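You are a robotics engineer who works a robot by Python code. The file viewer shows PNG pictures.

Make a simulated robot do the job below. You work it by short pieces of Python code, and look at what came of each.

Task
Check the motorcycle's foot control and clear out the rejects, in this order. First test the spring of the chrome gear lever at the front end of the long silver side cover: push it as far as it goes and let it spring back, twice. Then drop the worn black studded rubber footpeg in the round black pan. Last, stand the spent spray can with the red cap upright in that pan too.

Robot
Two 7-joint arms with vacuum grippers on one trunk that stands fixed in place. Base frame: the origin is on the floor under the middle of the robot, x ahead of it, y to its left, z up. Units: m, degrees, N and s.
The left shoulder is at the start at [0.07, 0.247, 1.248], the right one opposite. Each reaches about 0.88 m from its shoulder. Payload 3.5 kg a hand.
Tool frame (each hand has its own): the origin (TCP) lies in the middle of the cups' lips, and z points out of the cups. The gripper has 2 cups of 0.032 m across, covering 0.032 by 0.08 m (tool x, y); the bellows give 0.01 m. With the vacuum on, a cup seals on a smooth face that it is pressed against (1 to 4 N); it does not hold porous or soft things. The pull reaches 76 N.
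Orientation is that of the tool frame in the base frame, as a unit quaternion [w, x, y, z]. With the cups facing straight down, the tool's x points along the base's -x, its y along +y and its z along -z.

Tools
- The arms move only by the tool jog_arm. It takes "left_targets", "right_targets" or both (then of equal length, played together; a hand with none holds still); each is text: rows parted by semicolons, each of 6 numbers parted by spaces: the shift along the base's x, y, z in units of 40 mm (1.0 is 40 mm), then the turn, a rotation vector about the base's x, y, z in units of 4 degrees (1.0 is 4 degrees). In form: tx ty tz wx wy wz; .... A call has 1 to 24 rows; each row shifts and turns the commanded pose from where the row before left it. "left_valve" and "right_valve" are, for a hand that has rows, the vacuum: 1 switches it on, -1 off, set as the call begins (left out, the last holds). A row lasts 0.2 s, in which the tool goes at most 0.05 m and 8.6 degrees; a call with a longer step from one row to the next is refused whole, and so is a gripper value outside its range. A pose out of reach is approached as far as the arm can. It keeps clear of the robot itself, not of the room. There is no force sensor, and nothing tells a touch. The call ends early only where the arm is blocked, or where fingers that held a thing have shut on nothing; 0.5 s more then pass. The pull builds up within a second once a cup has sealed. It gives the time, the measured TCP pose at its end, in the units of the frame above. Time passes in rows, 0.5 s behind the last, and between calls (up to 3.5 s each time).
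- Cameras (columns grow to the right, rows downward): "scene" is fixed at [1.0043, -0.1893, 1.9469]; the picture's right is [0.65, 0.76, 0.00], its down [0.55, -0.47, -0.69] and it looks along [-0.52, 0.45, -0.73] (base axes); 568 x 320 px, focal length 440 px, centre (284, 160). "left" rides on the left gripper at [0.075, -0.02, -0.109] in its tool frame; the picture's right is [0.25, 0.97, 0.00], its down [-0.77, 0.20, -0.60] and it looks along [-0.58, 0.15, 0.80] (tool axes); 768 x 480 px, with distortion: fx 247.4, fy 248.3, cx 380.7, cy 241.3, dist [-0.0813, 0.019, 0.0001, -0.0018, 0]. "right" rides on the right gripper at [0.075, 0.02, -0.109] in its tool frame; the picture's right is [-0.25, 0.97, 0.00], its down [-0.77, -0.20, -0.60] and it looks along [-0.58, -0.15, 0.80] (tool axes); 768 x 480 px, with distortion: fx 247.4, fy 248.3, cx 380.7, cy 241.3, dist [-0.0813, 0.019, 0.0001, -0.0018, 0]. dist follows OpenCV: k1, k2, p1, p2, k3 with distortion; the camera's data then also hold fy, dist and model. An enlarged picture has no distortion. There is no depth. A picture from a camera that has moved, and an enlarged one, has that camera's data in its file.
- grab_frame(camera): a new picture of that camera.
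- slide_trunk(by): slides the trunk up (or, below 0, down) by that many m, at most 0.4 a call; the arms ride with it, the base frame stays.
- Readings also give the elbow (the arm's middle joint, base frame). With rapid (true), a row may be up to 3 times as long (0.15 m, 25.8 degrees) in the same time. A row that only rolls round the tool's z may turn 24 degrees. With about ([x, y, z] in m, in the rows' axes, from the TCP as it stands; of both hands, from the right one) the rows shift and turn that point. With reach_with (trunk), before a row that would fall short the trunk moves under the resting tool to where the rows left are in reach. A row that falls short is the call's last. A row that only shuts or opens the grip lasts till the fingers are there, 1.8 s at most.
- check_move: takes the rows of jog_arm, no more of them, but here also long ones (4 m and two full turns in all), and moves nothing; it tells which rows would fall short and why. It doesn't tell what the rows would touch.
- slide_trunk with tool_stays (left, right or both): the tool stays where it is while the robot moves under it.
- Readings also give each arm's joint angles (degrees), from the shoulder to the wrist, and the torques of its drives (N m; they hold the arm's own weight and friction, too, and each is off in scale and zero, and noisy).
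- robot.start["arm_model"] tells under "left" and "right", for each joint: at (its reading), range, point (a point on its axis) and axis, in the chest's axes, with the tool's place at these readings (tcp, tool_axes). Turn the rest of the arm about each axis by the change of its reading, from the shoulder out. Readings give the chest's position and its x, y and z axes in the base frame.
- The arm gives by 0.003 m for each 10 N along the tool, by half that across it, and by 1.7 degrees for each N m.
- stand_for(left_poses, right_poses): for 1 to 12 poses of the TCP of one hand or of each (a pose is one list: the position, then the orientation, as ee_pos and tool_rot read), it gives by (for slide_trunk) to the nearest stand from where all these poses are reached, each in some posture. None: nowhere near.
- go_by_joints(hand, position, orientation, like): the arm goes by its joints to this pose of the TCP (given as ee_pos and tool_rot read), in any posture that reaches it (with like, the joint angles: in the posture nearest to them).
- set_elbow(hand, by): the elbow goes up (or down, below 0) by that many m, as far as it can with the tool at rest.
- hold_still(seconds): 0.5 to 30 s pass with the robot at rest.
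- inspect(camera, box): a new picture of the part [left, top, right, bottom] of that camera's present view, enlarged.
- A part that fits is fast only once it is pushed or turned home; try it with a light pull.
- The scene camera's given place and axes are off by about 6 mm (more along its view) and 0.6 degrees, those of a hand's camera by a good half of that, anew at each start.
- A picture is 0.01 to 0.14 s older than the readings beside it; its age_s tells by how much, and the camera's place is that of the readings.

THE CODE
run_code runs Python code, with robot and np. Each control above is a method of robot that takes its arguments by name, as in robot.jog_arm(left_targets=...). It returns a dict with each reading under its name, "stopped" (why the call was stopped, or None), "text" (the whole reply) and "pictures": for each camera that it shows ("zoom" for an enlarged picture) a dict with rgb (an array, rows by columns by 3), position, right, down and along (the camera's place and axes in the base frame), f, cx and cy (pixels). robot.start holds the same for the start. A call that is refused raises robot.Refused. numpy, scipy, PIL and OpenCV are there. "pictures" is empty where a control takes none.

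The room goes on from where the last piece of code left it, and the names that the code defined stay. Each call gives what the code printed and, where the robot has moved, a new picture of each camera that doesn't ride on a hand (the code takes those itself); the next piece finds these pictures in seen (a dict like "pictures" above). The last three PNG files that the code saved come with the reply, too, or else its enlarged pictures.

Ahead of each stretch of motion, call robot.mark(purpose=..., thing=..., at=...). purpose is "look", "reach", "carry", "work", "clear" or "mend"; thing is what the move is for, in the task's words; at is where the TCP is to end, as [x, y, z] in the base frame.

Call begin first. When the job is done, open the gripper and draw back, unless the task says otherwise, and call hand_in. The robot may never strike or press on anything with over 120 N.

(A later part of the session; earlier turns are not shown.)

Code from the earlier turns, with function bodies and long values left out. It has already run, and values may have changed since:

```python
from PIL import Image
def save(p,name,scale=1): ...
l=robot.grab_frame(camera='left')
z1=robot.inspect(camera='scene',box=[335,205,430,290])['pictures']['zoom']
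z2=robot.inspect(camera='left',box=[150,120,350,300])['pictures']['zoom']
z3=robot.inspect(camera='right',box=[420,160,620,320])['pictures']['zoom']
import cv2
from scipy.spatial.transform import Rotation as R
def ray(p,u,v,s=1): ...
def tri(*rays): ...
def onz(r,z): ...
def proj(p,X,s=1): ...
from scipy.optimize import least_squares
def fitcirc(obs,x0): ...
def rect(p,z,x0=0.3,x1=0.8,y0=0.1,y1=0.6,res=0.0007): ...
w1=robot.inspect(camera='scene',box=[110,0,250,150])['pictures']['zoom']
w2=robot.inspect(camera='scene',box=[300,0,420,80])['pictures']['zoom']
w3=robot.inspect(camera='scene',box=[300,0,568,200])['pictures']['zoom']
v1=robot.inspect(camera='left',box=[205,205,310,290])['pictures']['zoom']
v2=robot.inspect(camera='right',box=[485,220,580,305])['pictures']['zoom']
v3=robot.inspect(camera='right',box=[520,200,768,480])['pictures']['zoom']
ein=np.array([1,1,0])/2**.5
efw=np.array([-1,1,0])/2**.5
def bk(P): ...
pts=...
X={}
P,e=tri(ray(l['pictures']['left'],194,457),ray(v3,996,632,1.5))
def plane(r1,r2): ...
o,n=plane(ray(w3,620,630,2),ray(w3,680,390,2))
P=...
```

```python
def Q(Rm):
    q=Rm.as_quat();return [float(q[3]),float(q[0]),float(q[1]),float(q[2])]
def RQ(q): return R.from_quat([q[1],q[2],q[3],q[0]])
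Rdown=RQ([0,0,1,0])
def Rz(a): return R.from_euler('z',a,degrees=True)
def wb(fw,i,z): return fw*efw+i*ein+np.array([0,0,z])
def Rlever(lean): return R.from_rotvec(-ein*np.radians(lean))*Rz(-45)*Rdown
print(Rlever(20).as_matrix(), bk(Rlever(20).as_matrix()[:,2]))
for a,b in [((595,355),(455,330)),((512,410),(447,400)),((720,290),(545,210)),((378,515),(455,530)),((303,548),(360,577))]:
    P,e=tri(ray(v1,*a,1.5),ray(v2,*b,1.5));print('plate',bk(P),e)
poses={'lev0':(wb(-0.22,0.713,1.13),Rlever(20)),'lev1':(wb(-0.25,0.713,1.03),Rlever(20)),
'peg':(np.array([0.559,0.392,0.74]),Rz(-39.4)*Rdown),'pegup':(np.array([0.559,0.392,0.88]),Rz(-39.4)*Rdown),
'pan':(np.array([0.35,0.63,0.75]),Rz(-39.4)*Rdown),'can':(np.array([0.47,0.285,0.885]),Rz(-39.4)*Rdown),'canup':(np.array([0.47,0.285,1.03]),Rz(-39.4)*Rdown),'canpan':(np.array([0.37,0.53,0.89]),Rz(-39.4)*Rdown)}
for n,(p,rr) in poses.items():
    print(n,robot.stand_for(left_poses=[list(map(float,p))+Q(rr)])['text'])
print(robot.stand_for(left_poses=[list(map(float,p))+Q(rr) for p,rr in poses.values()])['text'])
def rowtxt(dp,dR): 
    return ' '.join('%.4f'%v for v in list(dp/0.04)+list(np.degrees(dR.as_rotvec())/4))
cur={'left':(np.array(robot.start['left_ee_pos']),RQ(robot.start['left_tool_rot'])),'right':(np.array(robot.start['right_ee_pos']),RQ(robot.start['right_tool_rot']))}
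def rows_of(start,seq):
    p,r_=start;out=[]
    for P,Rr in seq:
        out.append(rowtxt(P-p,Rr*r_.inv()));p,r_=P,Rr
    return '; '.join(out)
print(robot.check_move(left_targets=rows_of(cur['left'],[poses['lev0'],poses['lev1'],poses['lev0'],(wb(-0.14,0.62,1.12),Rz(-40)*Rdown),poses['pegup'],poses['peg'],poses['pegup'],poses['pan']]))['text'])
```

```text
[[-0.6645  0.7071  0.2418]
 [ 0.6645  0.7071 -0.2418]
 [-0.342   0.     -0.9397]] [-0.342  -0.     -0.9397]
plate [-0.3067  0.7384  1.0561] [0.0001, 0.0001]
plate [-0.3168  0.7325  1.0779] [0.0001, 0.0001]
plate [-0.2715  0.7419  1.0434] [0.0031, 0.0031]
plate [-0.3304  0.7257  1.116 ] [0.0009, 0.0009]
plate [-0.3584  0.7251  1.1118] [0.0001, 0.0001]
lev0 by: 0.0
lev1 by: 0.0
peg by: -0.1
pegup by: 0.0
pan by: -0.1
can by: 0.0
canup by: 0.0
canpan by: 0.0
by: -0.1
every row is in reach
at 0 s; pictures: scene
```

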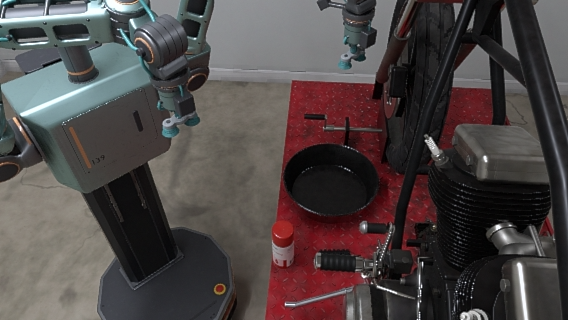

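```python
from scipy.spatial.transform import Slerp
from scipy.interpolate import BSpline
def path(start,pts,Rend,vmax=0.04,wmax=7.0,rot_span=(0,1),nmin=2):
    # smooth curve from start through the control points (corners rounded), eased at both ends
    p0,R0=start;C=np.array([p0]+list(pts));k=min(2,len(C)-1)
    t=np.r_[[0]*k,np.linspace(0,1,len(C)-k+1),[1]*k]
    D=BSpline(t,C,k)(np.linspace(0,1,600));s=np.r_[0,np.cumsum(np.linalg.norm(np.diff(D,axis=0),axis=1))]
    sl=Slerp([0,1],R.concatenate([R0,Rend]))
    for n in range(nmin,80):
        v=np.minimum(1,np.minimum(np.arange(n)+0.7,np.arange(n)[::-1]+0.6)/2.5);u=np.cumsum(v)/v.sum()
        seq=[(np.array([np.interp(x*s[-1],s,D[:,j]) for j in range(3)]),sl(float(np.clip((x-rot_span[0])/(rot_span[1]-rot_span[0]),0,1)))) for x in u]
        full=[start]+seq
        if all(np.linalg.norm(b[0]-a[0])<=vmax and np.degrees((b[1]*a[1].inv()).magnitude())<=wmax for a,b in zip(full,full[1:])): return seq
log=[]
def run(seq,hand='left',valve=None,quiet=False):
    for i in range(0,len(seq),24):
        part=seq[i:i+24]
        kw={hand+'_targets':rows_of(cur[hand],part)}
        if valve is not None: kw[hand+'_valve']=valve
        o=robot.jog_arm(**kw);cur[hand]=part[-1];log.append((cur[hand],o))
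        if o['stopped']: print('STOPPED',o['text']);return o
    if not quiet: print(o['text'])
    print('cmd',cur[hand][0],'err',np.array(o[hand+'_ee_pos'])-cur[hand][0],'rot err',np.degrees((RQ(o[hand+'_tool_rot'])*cur[hand][1].inv()).as_rotvec()))
    return o
def chk(seq,hand='left'): print(len(seq),robot.check_move(**{hand+'_targets':rows_of(cur[hand],seq[:24])})['text'])
Rl=Rlever(20);zl=Rl.as_matrix()[:,2]
toe=wb(-0.233,0.738,1.072)
pre=toe-zl*(0.014+0.025)-ein*0.024
seq=path(cur['left'],[pre-zl*0.12-ein*0.02,pre],Rl,rot_span=(0,0.85))
chk(seq)
robot.mark(purpose='reach',thing='chrome gear lever',at=list(map(float,pre)))
o=run(seq)
l1=robot.grab_frame(camera='left')['pictures']['left'];save(l1,'a.png',1.5)
s1=robot.inspect(camera='scene',box=[335,185,430,270])['pictures']['zoom']; save(s1,'b.png',2)
r1=robot.inspect(camera='right',box=[485,205,600,305])['pictures']['zoom']; save(r1,'c.png',1.5)
```

```text
12 every row is in reach
t: 2.9
left_ee_pos: [0.661, 0.3494, 1.1097]
left_tool_rot: [0.16, 0.375, 0.911, -0.066]
left_joint angles: [128.5, 4.7, -29.9, 76.0, -48.7, -34.2, -30.5]
left_joint torques: [21.85, -3.76, -3.16, -5.15, -0.17, 0.24, -0.12]
left_elbow: [0.3643, 0.2927, 1.4475]
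right_ee_pos: [0.382, 0.0676, 1.3626]
right_tool_rot: [0.0, -0.001, 1.0, 0.0]
right_joint angles: [163.8, -7.7, 60.7, 84.5, 49.1, -76.1, 12.1]
right_joint torques: [10.28, 8.41, 2.65, -7.22, 0.06, 0.09, -0.12]
right_elbow: [0.1827, -0.1706, 1.5815]
left joints allow a turn about the tool's z of: [160.0, -270.0]
trunk travel left (down, up): [-0.744, 0.096]
chest position: [0.0003, 0.0007, 1.248]
chest axes: [[1.0, 0.0, -0.0001], [0.0, 1.0, -0.0003], [0.0001, 0.0003, 1.0]]
cmd [0.6602 0.3496 1.1086] err [ 0.0008 -0.0002  0.0011] rot err [0.0401 0.0608 0.2498]
at 3 s; pictures: scene, a.png, b.png, c.png
```

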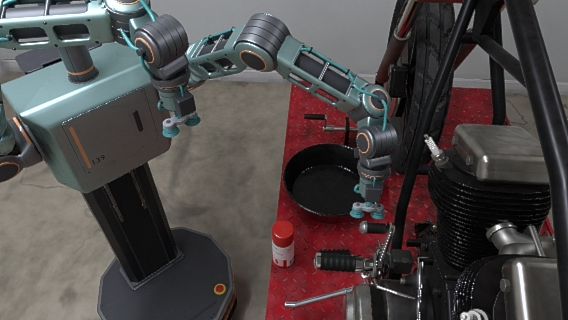

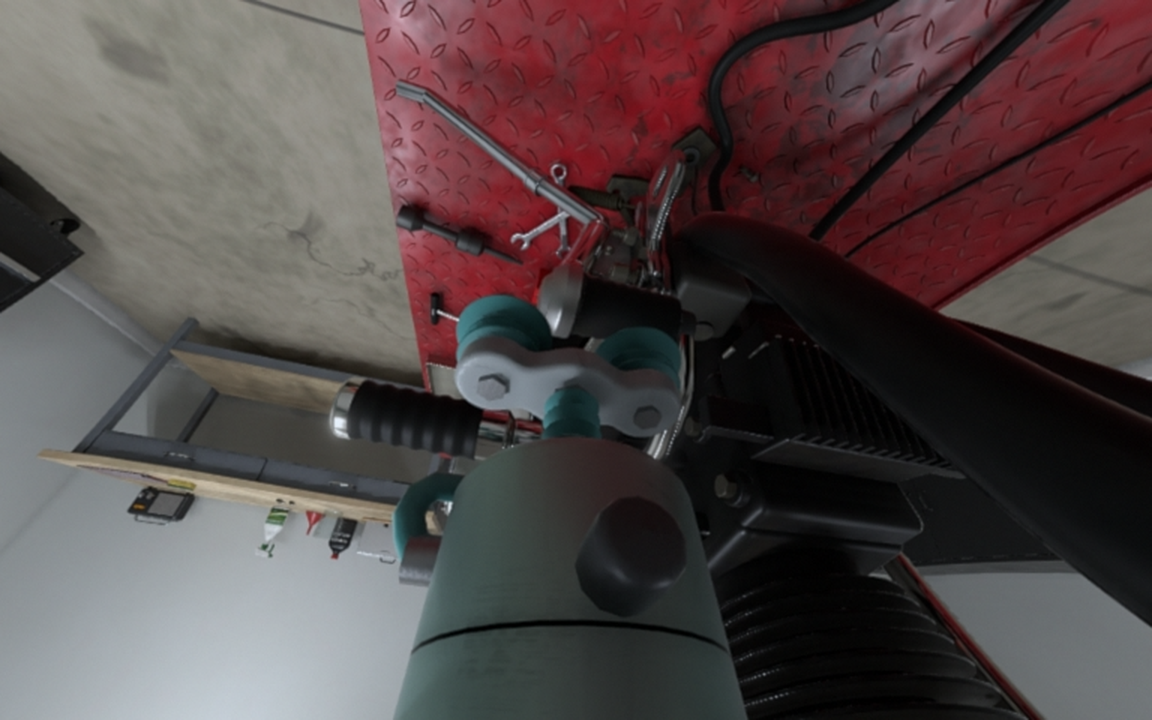

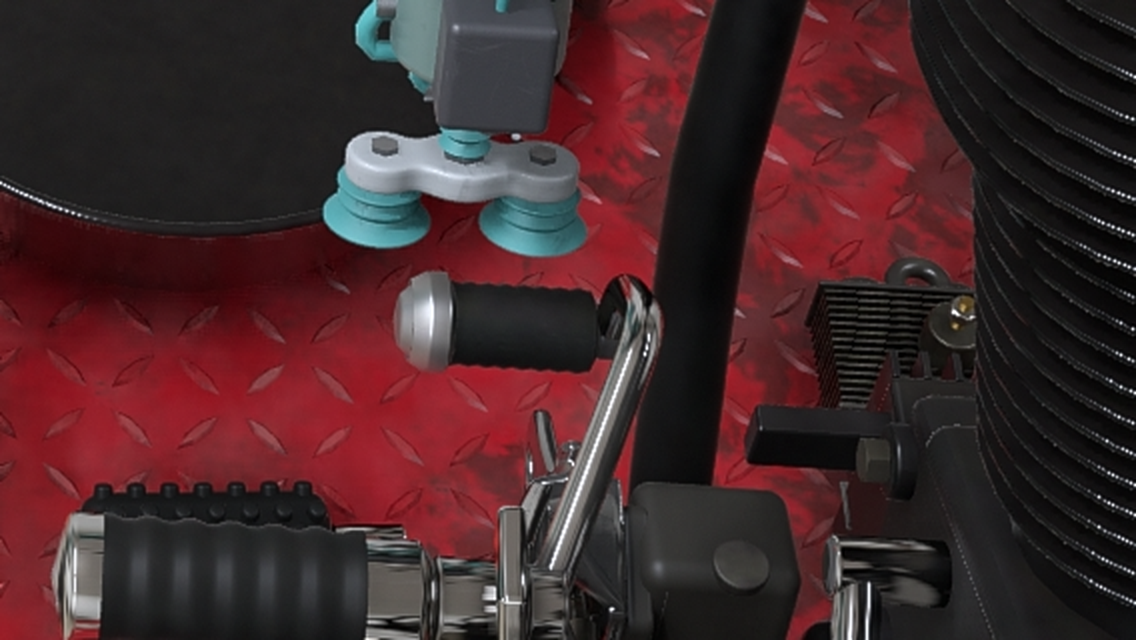

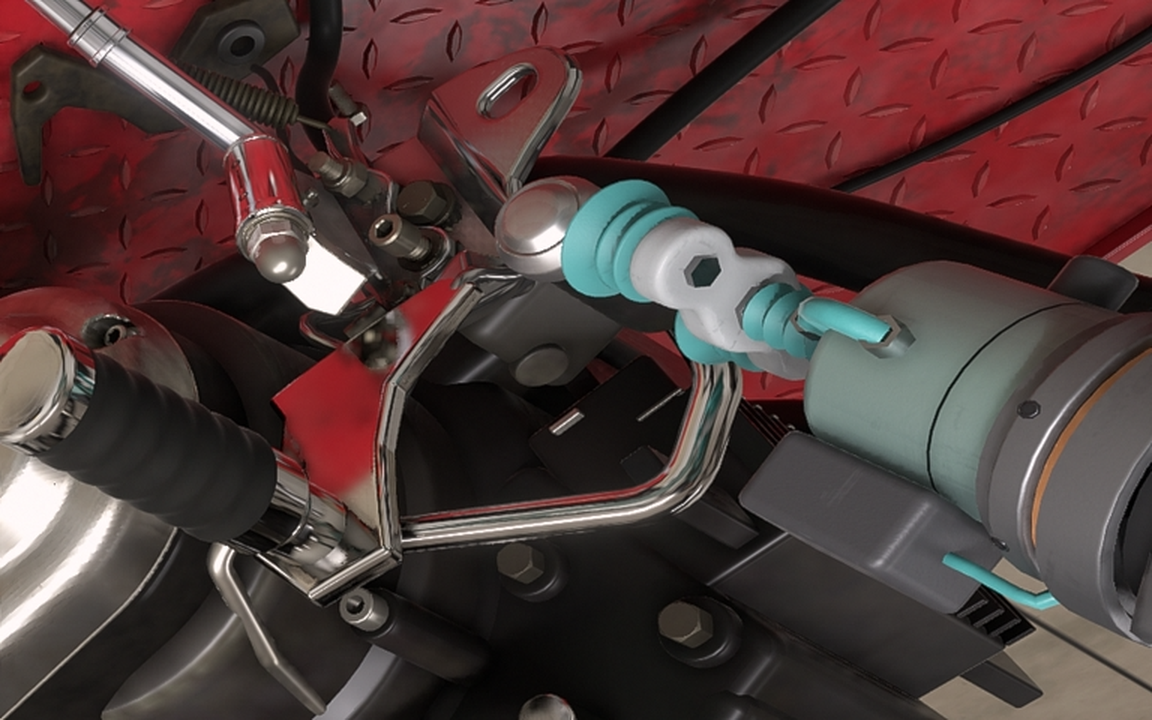

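```python
def fk(o,hand='left',q=None):
    m=robot.start['arm_model'][hand];q=np.array(o[hand+'_joint angles']) if q is None else q
    P=np.array(m['point']+[m['tcp']]);A=np.array(m['axis']);T=np.array(m['tool_axes'])
    for i in range(7):
        rr=R.from_rotvec(A[i]/np.linalg.norm(A[i])*np.radians(q[i]-m['at'][i]))
        P[i+1:]=P[i]+rr.apply(P[i+1:]-P[i]);T=rr.apply(T)
        if i<6:A[i+1:]=rr.apply(A[i+1:])
    return P+np.array(o['chest position']),A,T
def jac(o,hand='left',off=np.zeros(3)):
    P,A,T=fk(o,hand);return np.array([np.cross(A[i],P[7]+off-P[i]) for i in range(7)])
o0=o
print(fk(o)[0], jac(o,off=ein*0.024)@zl)
pre2=pre-ein*0.002
robot.mark(purpose='work',thing='chrome gear lever',at=list(map(float,pre2+zl*0.065)))
o=run(path(cur['left'],[pre2+zl*0.02,pre2+zl*0.042],Rl,vmax=0.012))
def levpics():
    a=robot.inspect(camera='left',box=[290,160,480,290])['pictures']['zoom'];save(a,'a.png',1.5)
    b=robot.inspect(camera='scene',box=[335,205,430,290])['pictures']['zoom']; save(b,'b.png',2)
    c=robot.inspect(camera='right',box=[485,205,600,305])['pictures']['zoom']; save(c,'c.png',1.5)
    return a,b,c
pa=levpics()
```

```text
[[0.0702 0.1747 1.2481]
 [0.0702 0.2472 1.2481]
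 [0.1537 0.2559 1.3147]
 [0.3645 0.2919 1.448 ]
 [0.5587 0.4192 1.3355]
 [0.615  0.3945 1.288 ]
 [0.6284 0.3813 1.2363]
 [0.6612 0.3489 1.1095]] [-0.5377 -0.0473  0.1782  0.2069 -0.0176 -0.0123 -0.    ]
t: 4.6
left_ee_pos: [0.6686, 0.3405, 1.075]
left_tool_rot: [0.163, 0.375, 0.91, -0.064]
left_joint angles: [124.5, 4.2, -28.6, 75.1, -46.9, -30.9, -30.9]
left_joint torques: [13.54, -4.1, -0.29, -2.7, -0.45, 0.15, -0.16]
left_elbow: [0.3794, 0.2865, 1.4259]
right_ee_pos: [0.3807, 0.068, 1.3626]
right_tool_rot: [0.001, -0.001, 1.0, 0.0]
right_joint angles: [163.7, -7.7, 60.7, 84.6, 49.1, -76.1, 12.2]
right_joint torques: [10.57, 9.09, 2.44, -7.16, 0.07, 0.05, -0.14]
right_elbow: [0.1827, -0.1706, 1.5815]
left joints allow a turn about the tool's z of: [160.0, -270.0]
trunk travel left (down, up): [-0.744, 0.096]
chest position: [-0.0028, -0.0005, 1.2486]
chest axes: [[1.0, 0.0007, 0.002], [-0.0007, 1.0, -0.0001], [-0.002, 0.0001, 1.0]]
cmd [0.6689 0.338  1.0692] err [-0.0003  0.0025  0.0058] rot err [ 0.1115 -0.3569  0.2664]
at 5 s; pictures: scene, a.png, b.png, c.png
```

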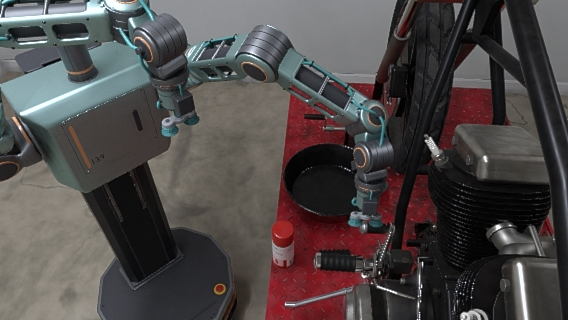

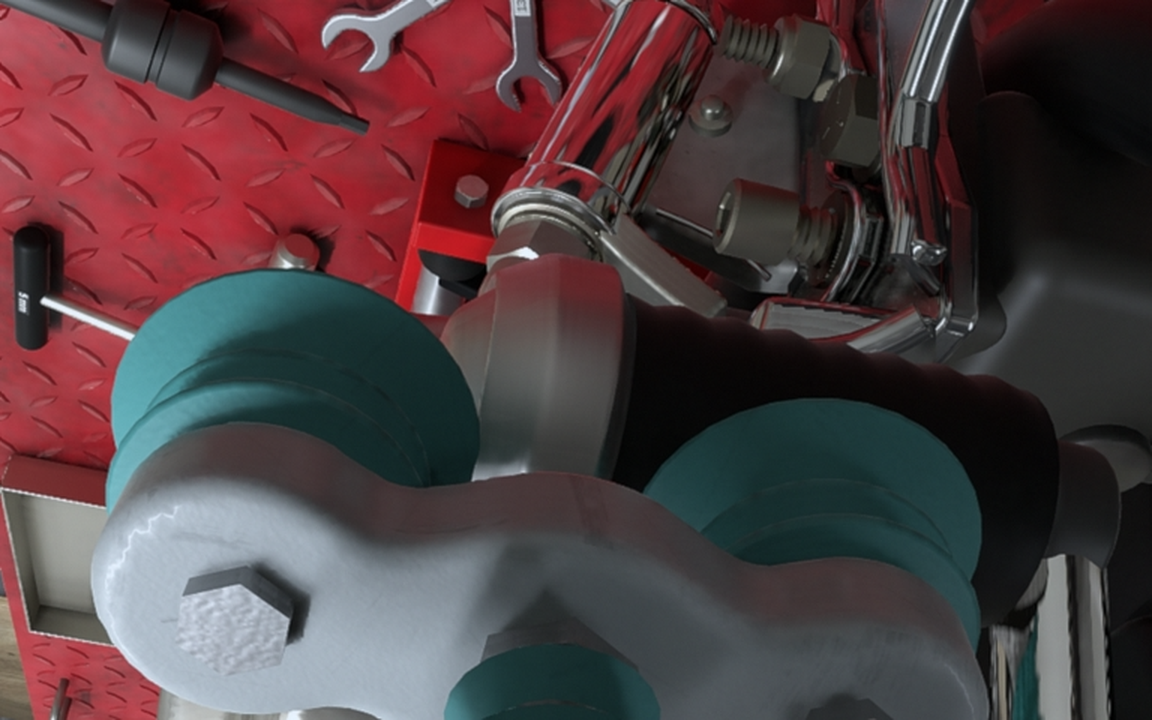

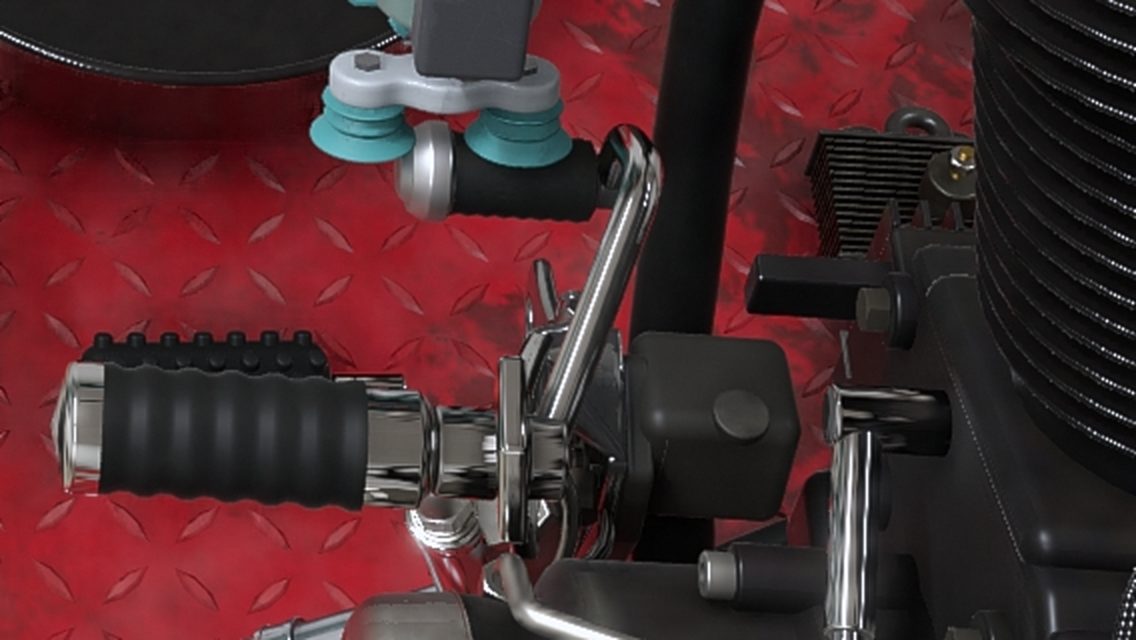

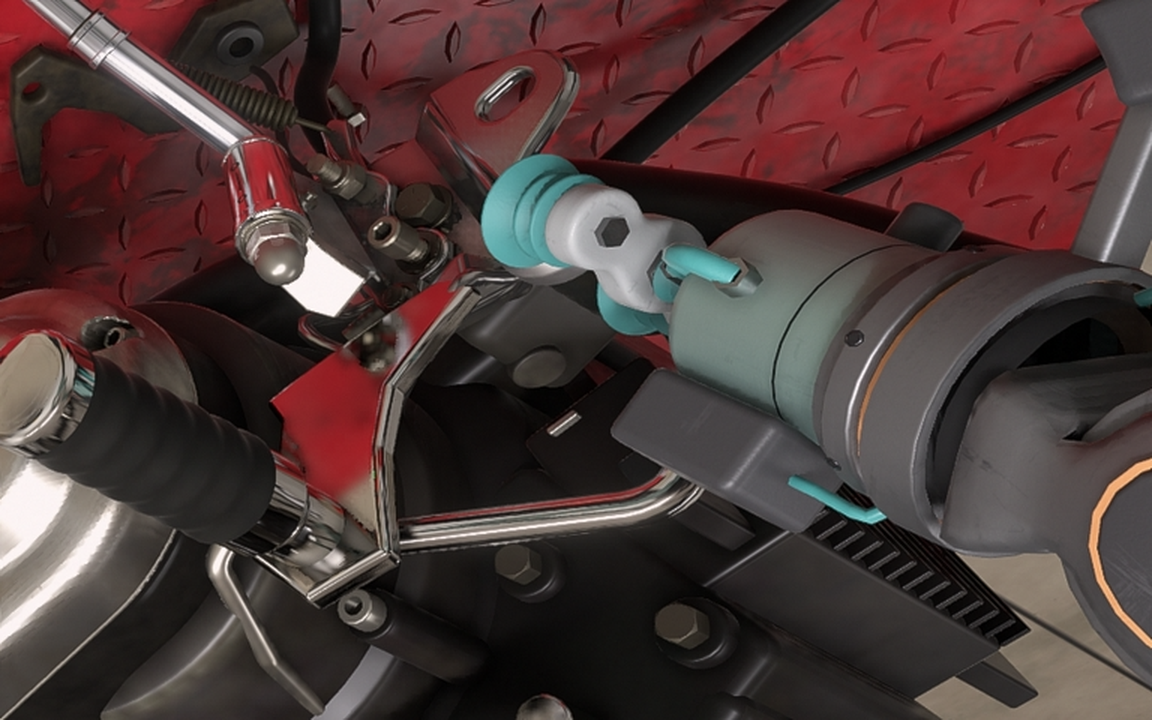

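```python
def shift(a,b,box):
    x0,y0,x1_,y1_=box
    A=cv2.cvtColor(a['rgb'],cv2.COLOR_RGB2GRAY).astype(np.float32);B=cv2.cvtColor(b['rgb'],cv2.COLOR_RGB2GRAY).astype(np.float32)
    W=np.array([[1,0,x0],[0,1,y0]],np.float32)
    cc,W=cv2.findTransformECC(A[y0:y1_,x0:x1_],B,W,cv2.MOTION_TRANSLATION,(3,200,1e-6),None,3)
    return cc,W[:,2]-[x0,y0]
for n,b in dict(cap=(200,88,240,116),bend=(302,58,334,100),peg=(20,170,100,255)).items(): print(n,shift(z1,pa[1],b))
d=np.abs(z1['rgb'].astype(int)-pa[1]['rgb']).clip(0,60)*4
Image.fromarray(d.astype(np.uint8)).resize((1136,640)).save('a.png')
g=robot.grab_frame(camera='left');print(g['text']);save(g['pictures']['left'],'b.png',1.5)
save(robot.inspect(camera='scene',box=[335,245,445,320])['pictures']['zoom'],'c.png',2)
```

```text
cap (0.997016607393775, array([0.1249, 0.1411]))
bend (0.9048679636686507, array([-0.0025, -0.4789]))
peg (0.9984093262761853, array([0.0458, 0.0179]))
taken
at 5 s; pictures: a.png, b.png, c.png
```

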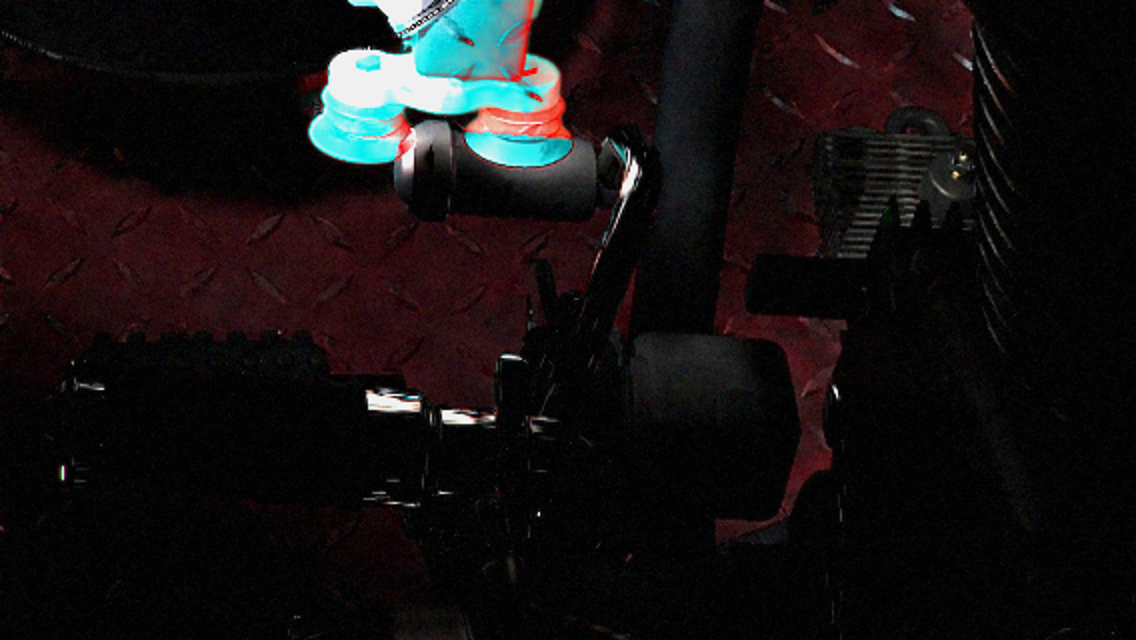

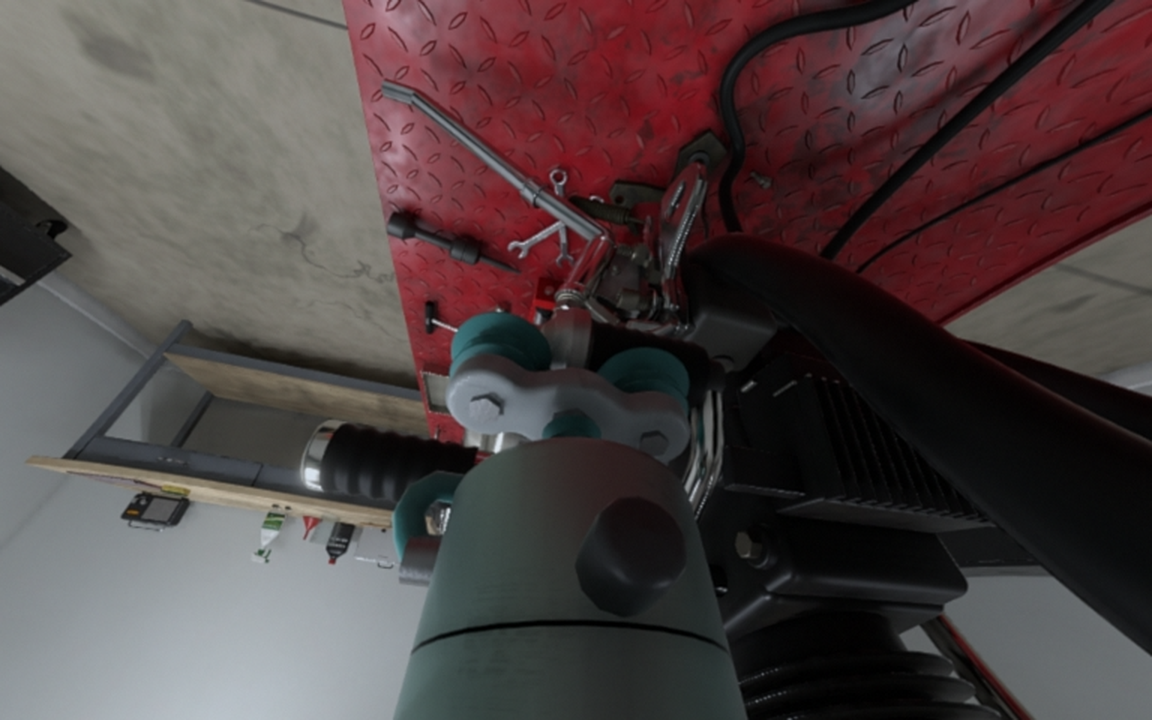

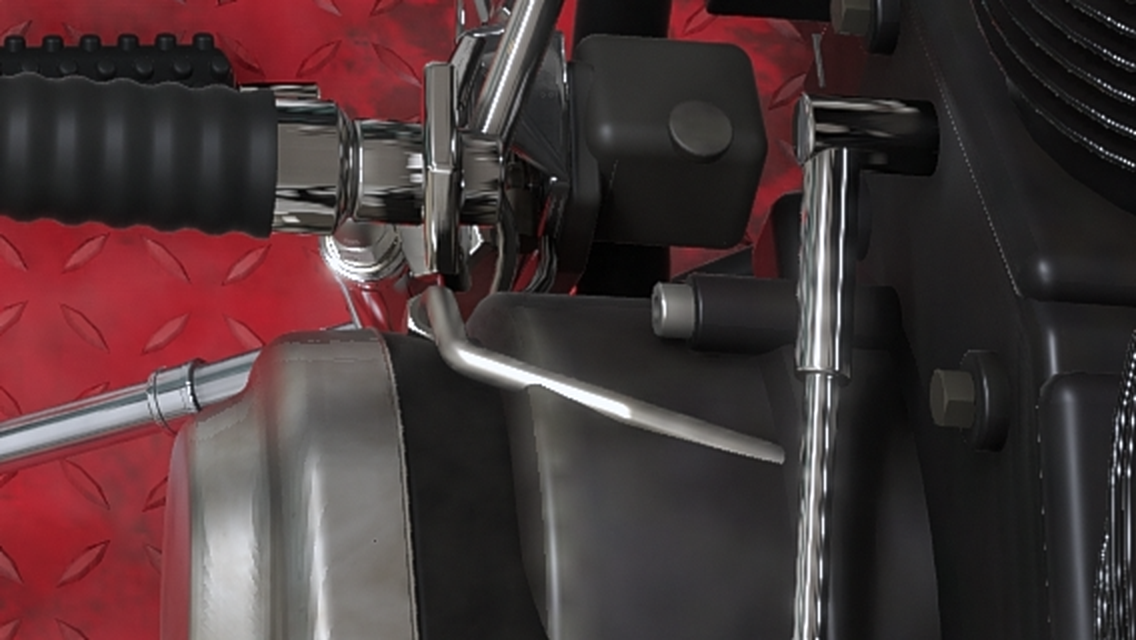

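```python
def force(o,ref=o0):
    J=jac(o,off=ein*0.024)@zl;d=np.array(o['left_joint torques'])-np.array(ref['left_joint torques'])
    return float(J@d/(J@J))
print(force(o))
o=run(path(cur['left'],[pre2+zl*0.049],Rl,vmax=0.005))
print('F',force(o))
pa=levpics()
for n,b in dict(cap=(200,88,240,116),peg=(20,170,100,255)).items(): print(n,shift(z1,pa[1],b))
```

```text
15.101693926071455
t: 5.3
left_ee_pos: [0.6676, 0.339, 1.0749]
left_tool_rot: [0.165, 0.376, 0.91, -0.064]
left_joint angles: [124.3, 4.2, -28.6, 75.0, -46.7, -30.6, -31.0]
left_joint torques: [8.2, -5.13, 2.48, -0.22, -0.98, 0.16, -0.18]
left_elbow: [0.3797, 0.2893, 1.4247]
right_ee_pos: [0.3765, 0.0692, 1.3619]
right_tool_rot: [0.001, -0.001, 1.0, 0.0]
right_joint angles: [163.7, -7.7, 60.7, 84.6, 49.1, -76.0, 12.2]
right_joint torques: [10.21, 8.79, 2.68, -7.08, 0.07, 0.08, -0.11]
right_elbow: [0.1827, -0.1706, 1.5815]
left joints allow a turn about the tool's z of: [160.0, -270.0]
trunk travel left (down, up): [-0.744, 0.096]
chest position: [-0.004, -0.0003, 1.2477]
chest axes: [[1.0, 0.0006, 0.0038], [-0.0006, 1.0, -0.0003], [-0.0038, 0.0003, 1.0]]
cmd [0.6706 0.3363 1.0626] err [-0.003   0.0027  0.0123] rot err [ 0.0435 -0.5727  0.1772]
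F 25.863305546721726
cap (0.9965697386648878, array([0.1819, 0.1299]))
peg (0.9984188931090332, array([0.0438, 0.0034]))
at 5 s; pictures: scene, a.png, b.png, c.png
```

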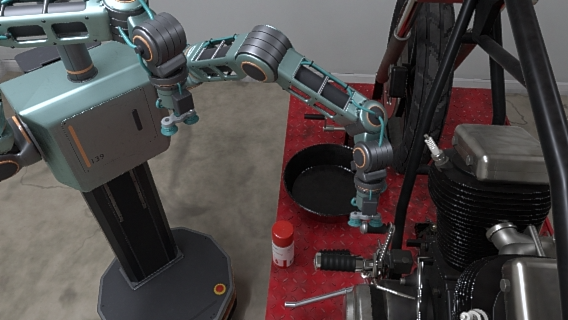

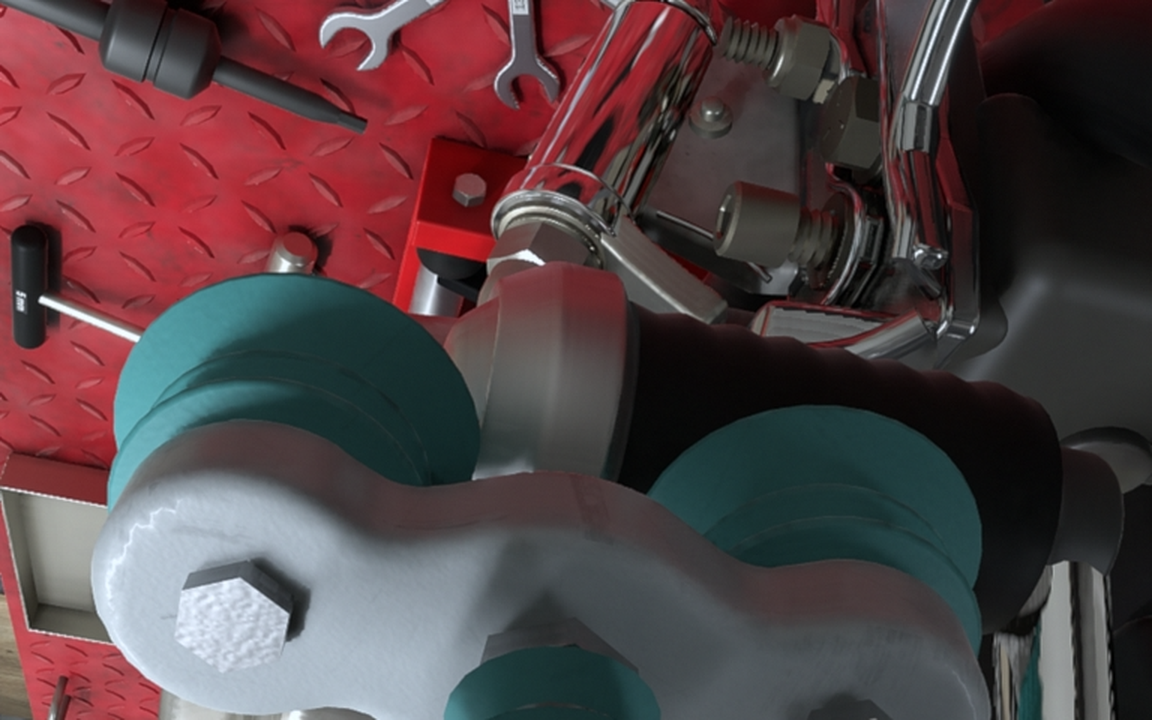

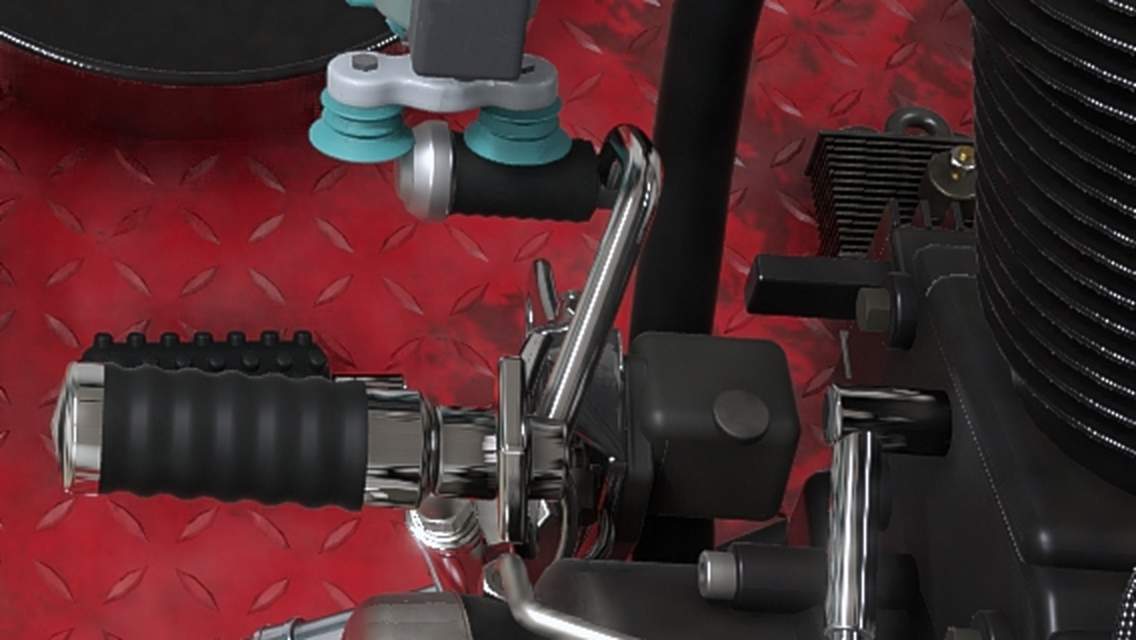

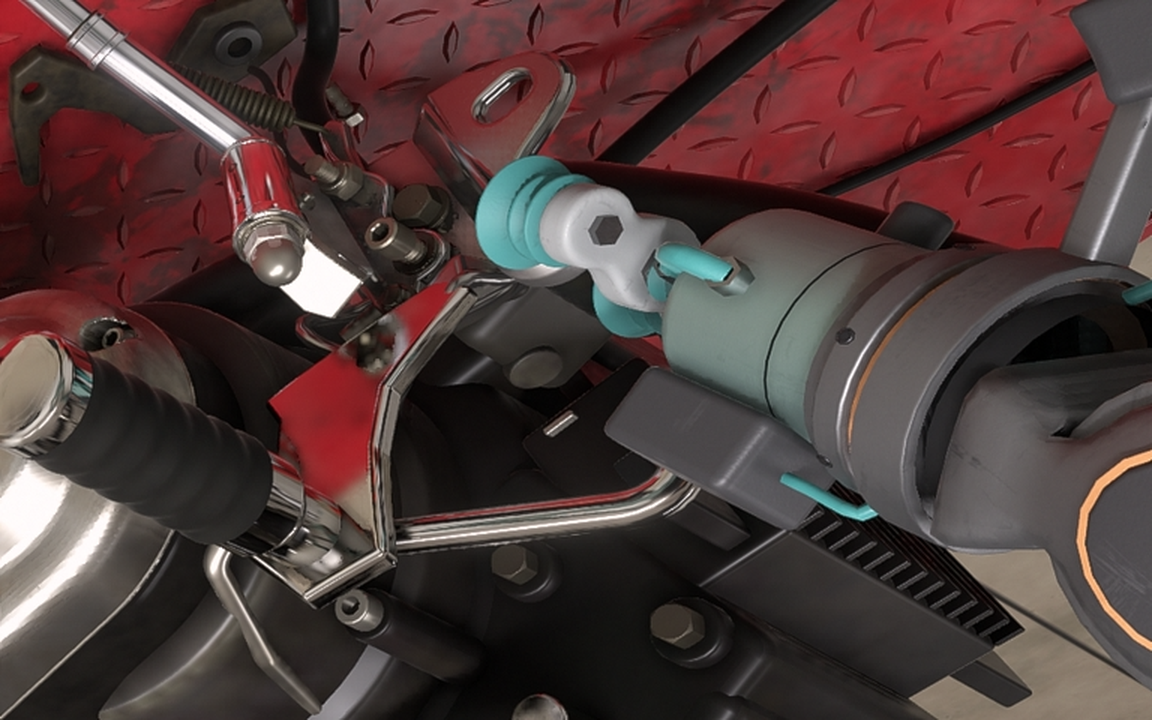

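```python
for n,a,b in [('sockbolt',(726,222),(380,234)),('rivet',(711,113),(308,198)),('stud',(725,40),(316,163)),('platecorner',(770,305),(455,262)),('platecorner2',(757,325),(468,287)),('pl3',(925,315),(530,280)),('brk',(930,255),(505,195))]:
    P,e=tri(ray(pa[0],*a,1.5),ray(pa[2],*b,1.5));print(n,bk(P),e)
from PIL import ImageDraw
def overlay(p,name,s,ptsets):
    im=Image.fromarray(p['rgb']);im=im.resize((int(im.width*s),int(im.height*s)),Image.LANCZOS);d=ImageDraw.Draw(im)
    for col,P in ptsets:
        for u,v in proj(p,np.array(P),s): d.ellipse([u-2,v-2,u+2,v+2],fill=col)
    im.save(name)
# plate outline from the right camera, on the plane in=0.733 and 0.745
for uv in [(455,530),(440,400),(450,325),(530,205),(545,190),(500,205),(312,345),(600,200)]:
    a,d=ray(v2,*uv,1.5);print(uv,[bk(a+d*(i-a@ein)/(d@ein)) for i in (0.733,0.75,0.77)])
a,d=ray(v2,540,205,1.5);L=[a+d*(i-a@ein)/(d@ein) for i in np.arange(0.72,0.80,0.01)]
overlay(pa[0],'a.png',1.5,[('yellow',L)]);overlay(v1,'b.png',1.5,[('yellow',L)])
a,d=ray(r1,520,60,1.5);L2=[a+d*(i-a@ein)/(d@ein) for i in np.arange(0.72,0.85,0.01)]
overlay(l1,'c.png',1.5,[('yellow',L2)]);print([bk(x) for x in L2[::3]])
```

```text
sockbolt [-0.284   0.7496  0.9911] [0.0002, 0.0002]
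rivet [-0.2969  0.7511  0.9514] [0.0002, 0.0002]
stud [-0.2869  0.7501  0.9417] [0.0001, 0.0001]
platecorner [-0.271   0.7524  1.0193] [0.0005, 0.0005]
platecorner2 [-0.2717  0.7521  1.0269] [0.0041, 0.0041]
pl3 [-0.2612  0.773   1.0247] [0.0019, 0.0019]
brk [-0.2502  0.7638  1.0122] [0.009, 0.009]
(455, 530) [array([-0.3336,  0.733 ,  1.1113]), array([-0.3404,  0.75  ,  1.0978]), array([-0.3483,  0.77  ,  1.082 ])]
(440, 400) [array([-0.3185,  0.733 ,  1.076 ]), array([-0.3247,  0.75  ,  1.0612]), array([-0.332 ,  0.77  ,  1.0439])]
(450, 325) [array([-0.3052,  0.733 ,  1.0584]), array([-0.3109,  0.75  ,  1.043 ]), array([-0.3176,  0.77  ,  1.0248])]
(530, 205) [array([-0.27  ,  0.733 ,  1.0438]), array([-0.2744,  0.75  ,  1.0278]), array([-0.2795,  0.77  ,  1.009 ])]
(545, 190) [array([-0.2647,  0.733 ,  1.0431]), array([-0.2689,  0.75  ,  1.0271]), array([-0.2738,  0.77  ,  1.0082])]
(500, 205) [array([-0.276 ,  0.733 ,  1.0371]), array([-0.2806,  0.75  ,  1.0209]), array([-0.286 ,  0.77  ,  1.0018])]
(312, 345) [array([-0.3407,  0.733 ,  1.0325]), array([-0.3477,  0.75  ,  1.0161]), array([-0.356 ,  0.77  ,  0.9968])]
(600, 200) [array([-0.2559,  0.733 ,  1.0573]), array([-0.2598,  0.75  ,  1.0418]), array([-0.2643,  0.77  ,  1.0236])]
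[array([-0.2104,  0.72  ,  1.002 ]), array([-0.2144,  0.75  ,  0.9701]), array([-0.2183,  0.78  ,  0.9382]), array([-0.2222,  0.81  ,  0.9064]), array([-0.2261,  0.84  ,  0.8745])]
at 5 s; pictures: a.png, b.png, c.png
```

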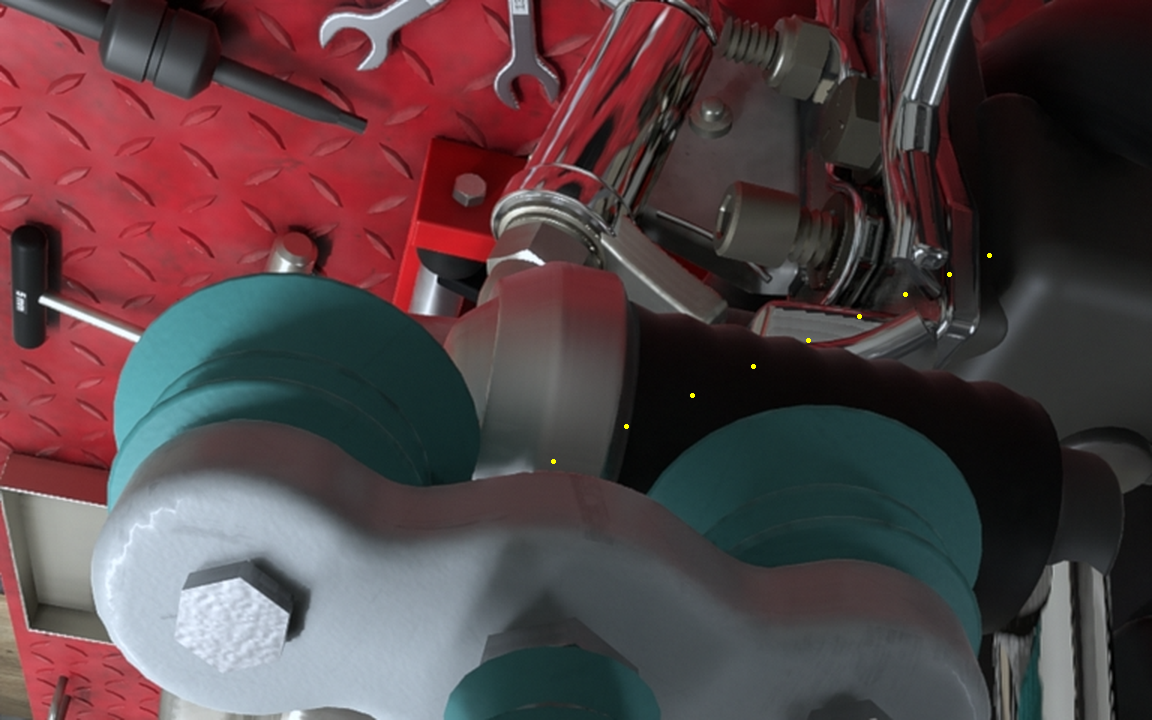

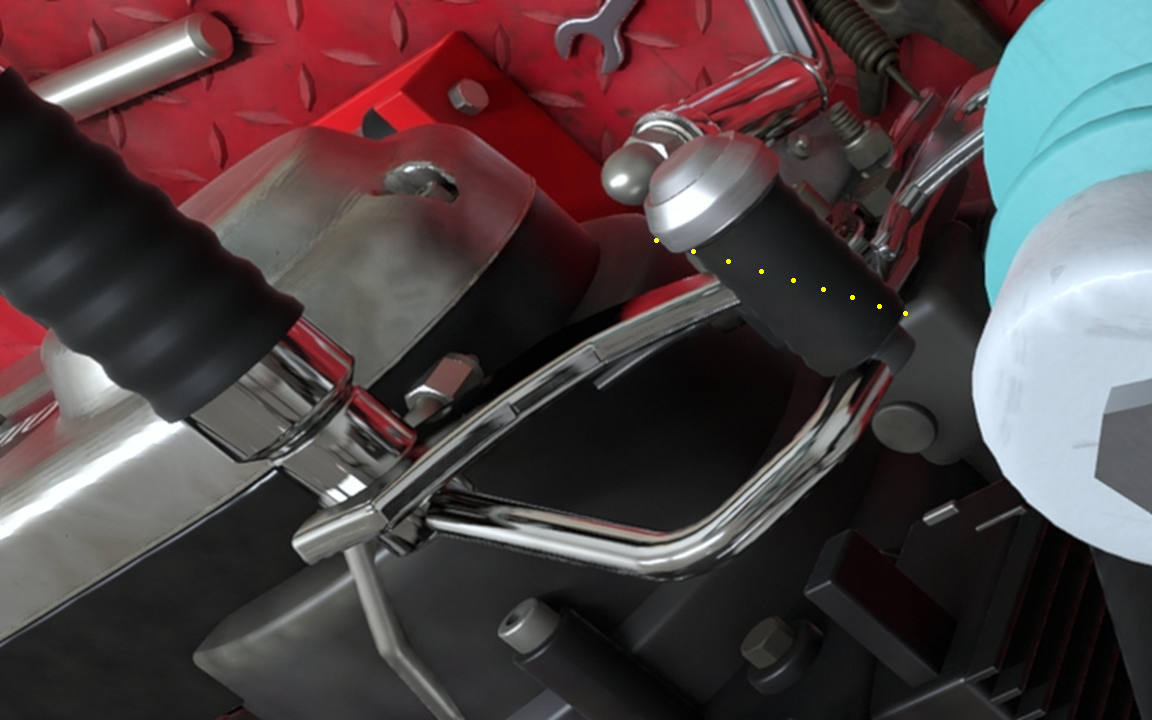

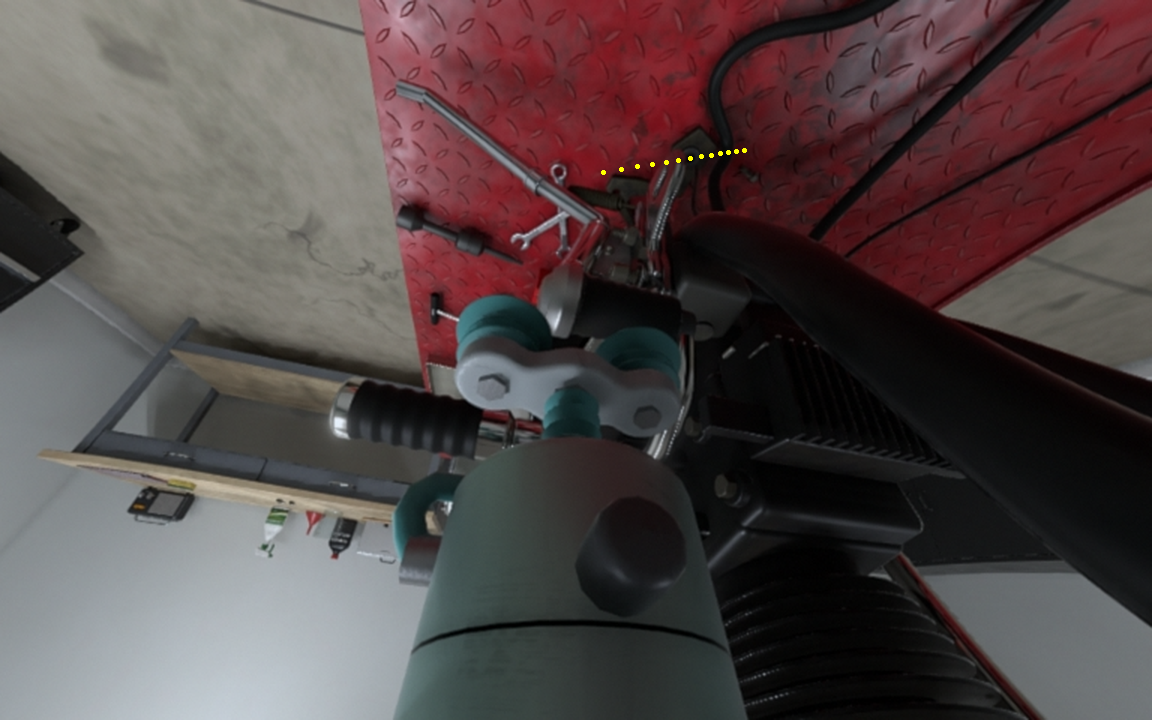

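```python
def T2W(o,pts,hand='left'): return np.array(o[hand+'_ee_pos'])+RQ(o[hand+'_tool_rot']).apply(np.array(pts))
def ring(c,r_,n=16): return [[c[0]+r_*np.cos(a),c[1]+r_*np.sin(a),c[2]] for a in np.linspace(0,2*np.pi,n,endpoint=False)]
def boxp(lo,hi): return [[x,y,z] for x in (lo[0],hi[0]) for y in (lo[1],hi[1]) for z in (lo[2],hi[2])]
overlay(r1,'a.png',1.5,[('yellow',T2W(o0,ring([0,-0.024,0],0.016))),('red',T2W(o0,ring([0,-0.024,-0.028],0.012))),('blue',T2W(o0,ring([0,0,-0.052],0.025))),('lime',T2W(o0,boxp([-0.048,-0.016,-0.092],[-0.024,0.016,-0.052]))),('magenta',T2W(o0,ring([0,0,-0.11],0.034)))])
def ik(P,Rr,q0,o,hand='left'):
    m=robot.start['arm_model'][hand];lo,hi=np.array(m['range']).T
    def res(q):
        Pp,A,T=fk(o,hand,q)
        return np.r_[(Pp[7]-P)*1000,np.degrees((R.from_matrix(T.T)*Rr.inv()).as_rotvec())*3,(q-q0)*0.02]
    s=least_squares(res,np.clip(q0,lo+.1,hi-.1),bounds=(lo,hi));return s.x,np.abs(s.fun[:6]).max()
for L in (60,70,80,90):
    Ru=Rlever(L);zu=Ru.as_matrix()[:,2];xu=Ru.as_matrix()[:,0]
    und=toe-ein*0.027+xu*0.038+zu*0.018
    q,e=ik(und,Ru,np.array(o['left_joint angles']),o)
    print(L,bk(und),q.round(0),round(e,2),[bk(x).round(3) for x in fk(o,'left',q)[0][3:6]])
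    print(robot.check_move(left_targets=rows_of(cur['left'],[(pre2,Rl),(wb(-0.18,0.711,1.07),Rlever(L*0.8)),(und,Ru),(und+[0,0,0.07],Ru)]))['text'])
```

```text
60 [-0.2296  0.711   1.0301] [116.  24. -18.  81. -63.  -1. -53.] 0.01 [array([0.024, 0.545, 1.361]), array([0.003, 0.71 , 1.163]), array([-0.065,  0.711,  1.125])]
every row is in reach
70 [-0.2369  0.711   1.0301] [111.  29. -13.  78. -68.   2. -56.] 0.01 [array([0.042, 0.559, 1.328]), array([0.014, 0.714, 1.123]), array([-0.058,  0.711,  1.095])]
every row is in reach
80 [-0.2441  0.711   1.0315] [104.  32.  -7.  73. -74.   5. -59.] 0.01 [array([0.054, 0.569, 1.29 ]), array([0.019, 0.717, 1.081]), array([-0.057,  0.711,  1.064])]
every row is in reach
90 [-0.251  0.711  1.034] [ 96.  34.   1.  65. -81.   7. -60.] 0.01 [array([0.06 , 0.573, 1.246]), array([0.016, 0.72 , 1.039]), array([-0.061,  0.711,  1.034])]
every row is in reach
at 5 s; pictures: scene, a.png
```

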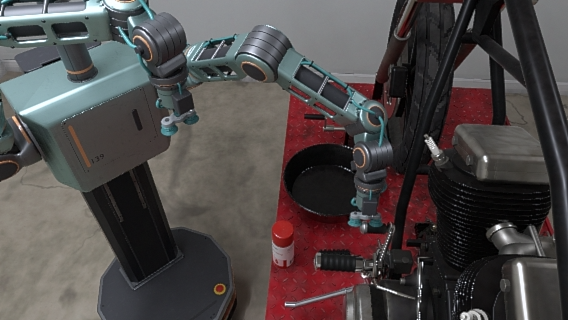

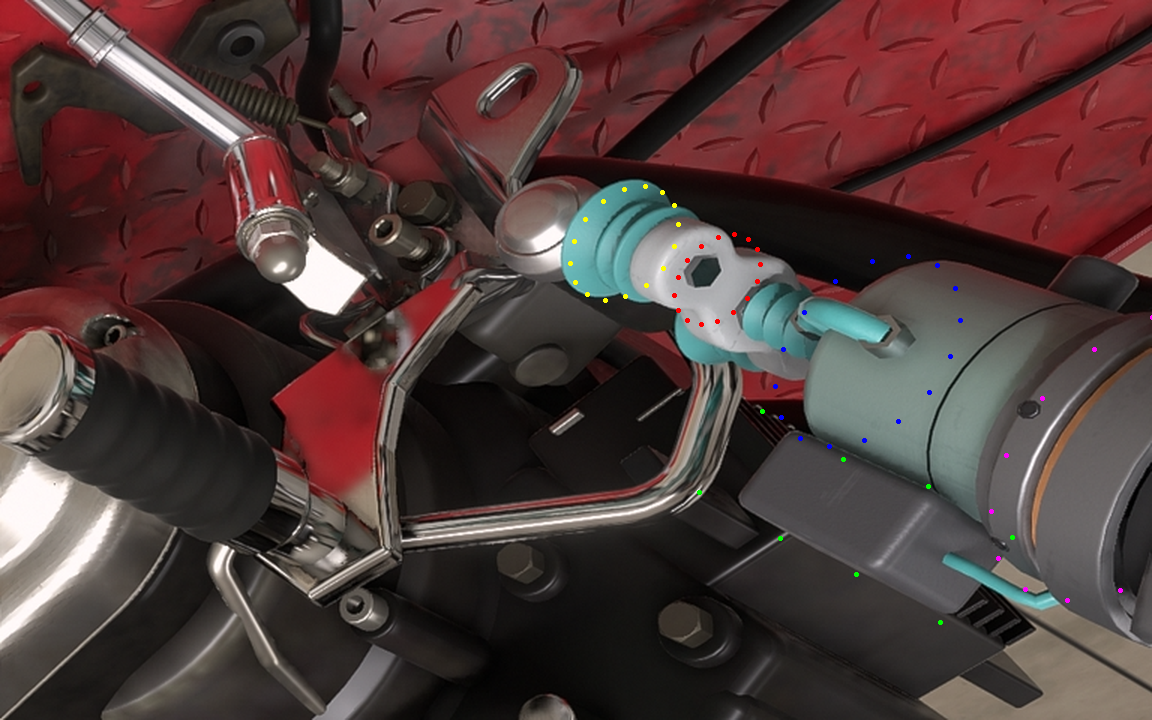

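```python
L0=l['pictures']['left']
for n,a,b in [('caliper',(590,260),(595,155)),('slider top',(605,115),(715,215)),('slider bot',(535,250),(650,75))]:
    P,e=tri(ray(w3,*a,2),ray(L0,*b));print(n,bk(P),e)
def relpose(xt,zt,L,c=toe):
    Ru=Rlever(L);M=Ru.as_matrix()
    return (c-ein*0.026-M[:,0]*xt-M[:,2]*zt,Ru)
keys=[(0,0.0,20),(0,0.016,20),(-0.002,0.026,24),(-0.010,0.028,31),(-0.019,0.028,38),(-0.027,0.026,45),(-0.034,0.021,52),(-0.039,0.013,59),(-0.040,0.004,66),(-0.040,-0.005,72),(-0.039,-0.012,77),(-0.038,-0.016,80)]
seq=[relpose(*k) for k in keys]
chk(seq)
robot.mark(purpose='reach',thing='chrome gear lever',at=list(map(float,seq[-1][0])))
o=run(seq);o1=o
def levpics():
    a=robot.inspect(camera='left',box=[290,160,480,290])['pictures']['zoom'];save(a,'a.png',1.5)
    b=robot.inspect(camera='scene',box=[335,205,430,290])['pictures']['zoom']; save(b,'b.png',2)
    c=robot.inspect(camera='right',box=[485,205,620,320])['pictures']['zoom']; save(c,'c.png',1.5)
    return a,b,c
pb=levpics()
```

```text
caliper [0.2979 0.8419 1.1178] [0.0039, 0.0039]
slider top [0.2783 0.824  1.2907] [0.0005, 0.0005]
slider bot [0.444  0.8143 1.0224] [0.004, 0.004]
12 every row is in reach
t: 8.1
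left_ee_pos: [0.6758, 0.3314, 1.0313]
left_tool_rot: [0.592, 0.293, 0.709, -0.245]
left_joint angles: [104.8, 35.4, -2.4, 74.9, -71.0, 1.3, -62.2]
left_joint torques: [19.23, -3.08, 2.19, -3.62, -1.65, 0.36, -0.19]
left_elbow: [0.3589, 0.4535, 1.2914]
right_ee_pos: [0.3823, 0.0698, 1.3615]
right_tool_rot: [0.0, -0.001, 1.0, -0.001]
right_joint angles: [163.8, -7.7, 60.6, 84.5, 49.1, -76.3, 12.0]
right_joint torques: [10.28, 8.44, 2.73, -7.42, 0.04, 0.16, -0.06]
right_elbow: [0.1824, -0.1723, 1.5797]
left joints allow a turn about the tool's z of: [110.0, -260.0]
trunk travel left (down, up): [-0.744, 0.096]
chest position: [-0.0007, 0.0005, 1.2489]
chest axes: [[1.0, 0.0001, -0.0002], [-0.0001, 1.0, -0.0002], [0.0002, 0.0002, 1.0]]
cmd [0.6747 0.3322 1.0318] err [ 0.0011 -0.0008 -0.0005] rot err [0.1677 0.2083 0.0696]
at 8 s; pictures: scene, a.png, b.png, c.png
```

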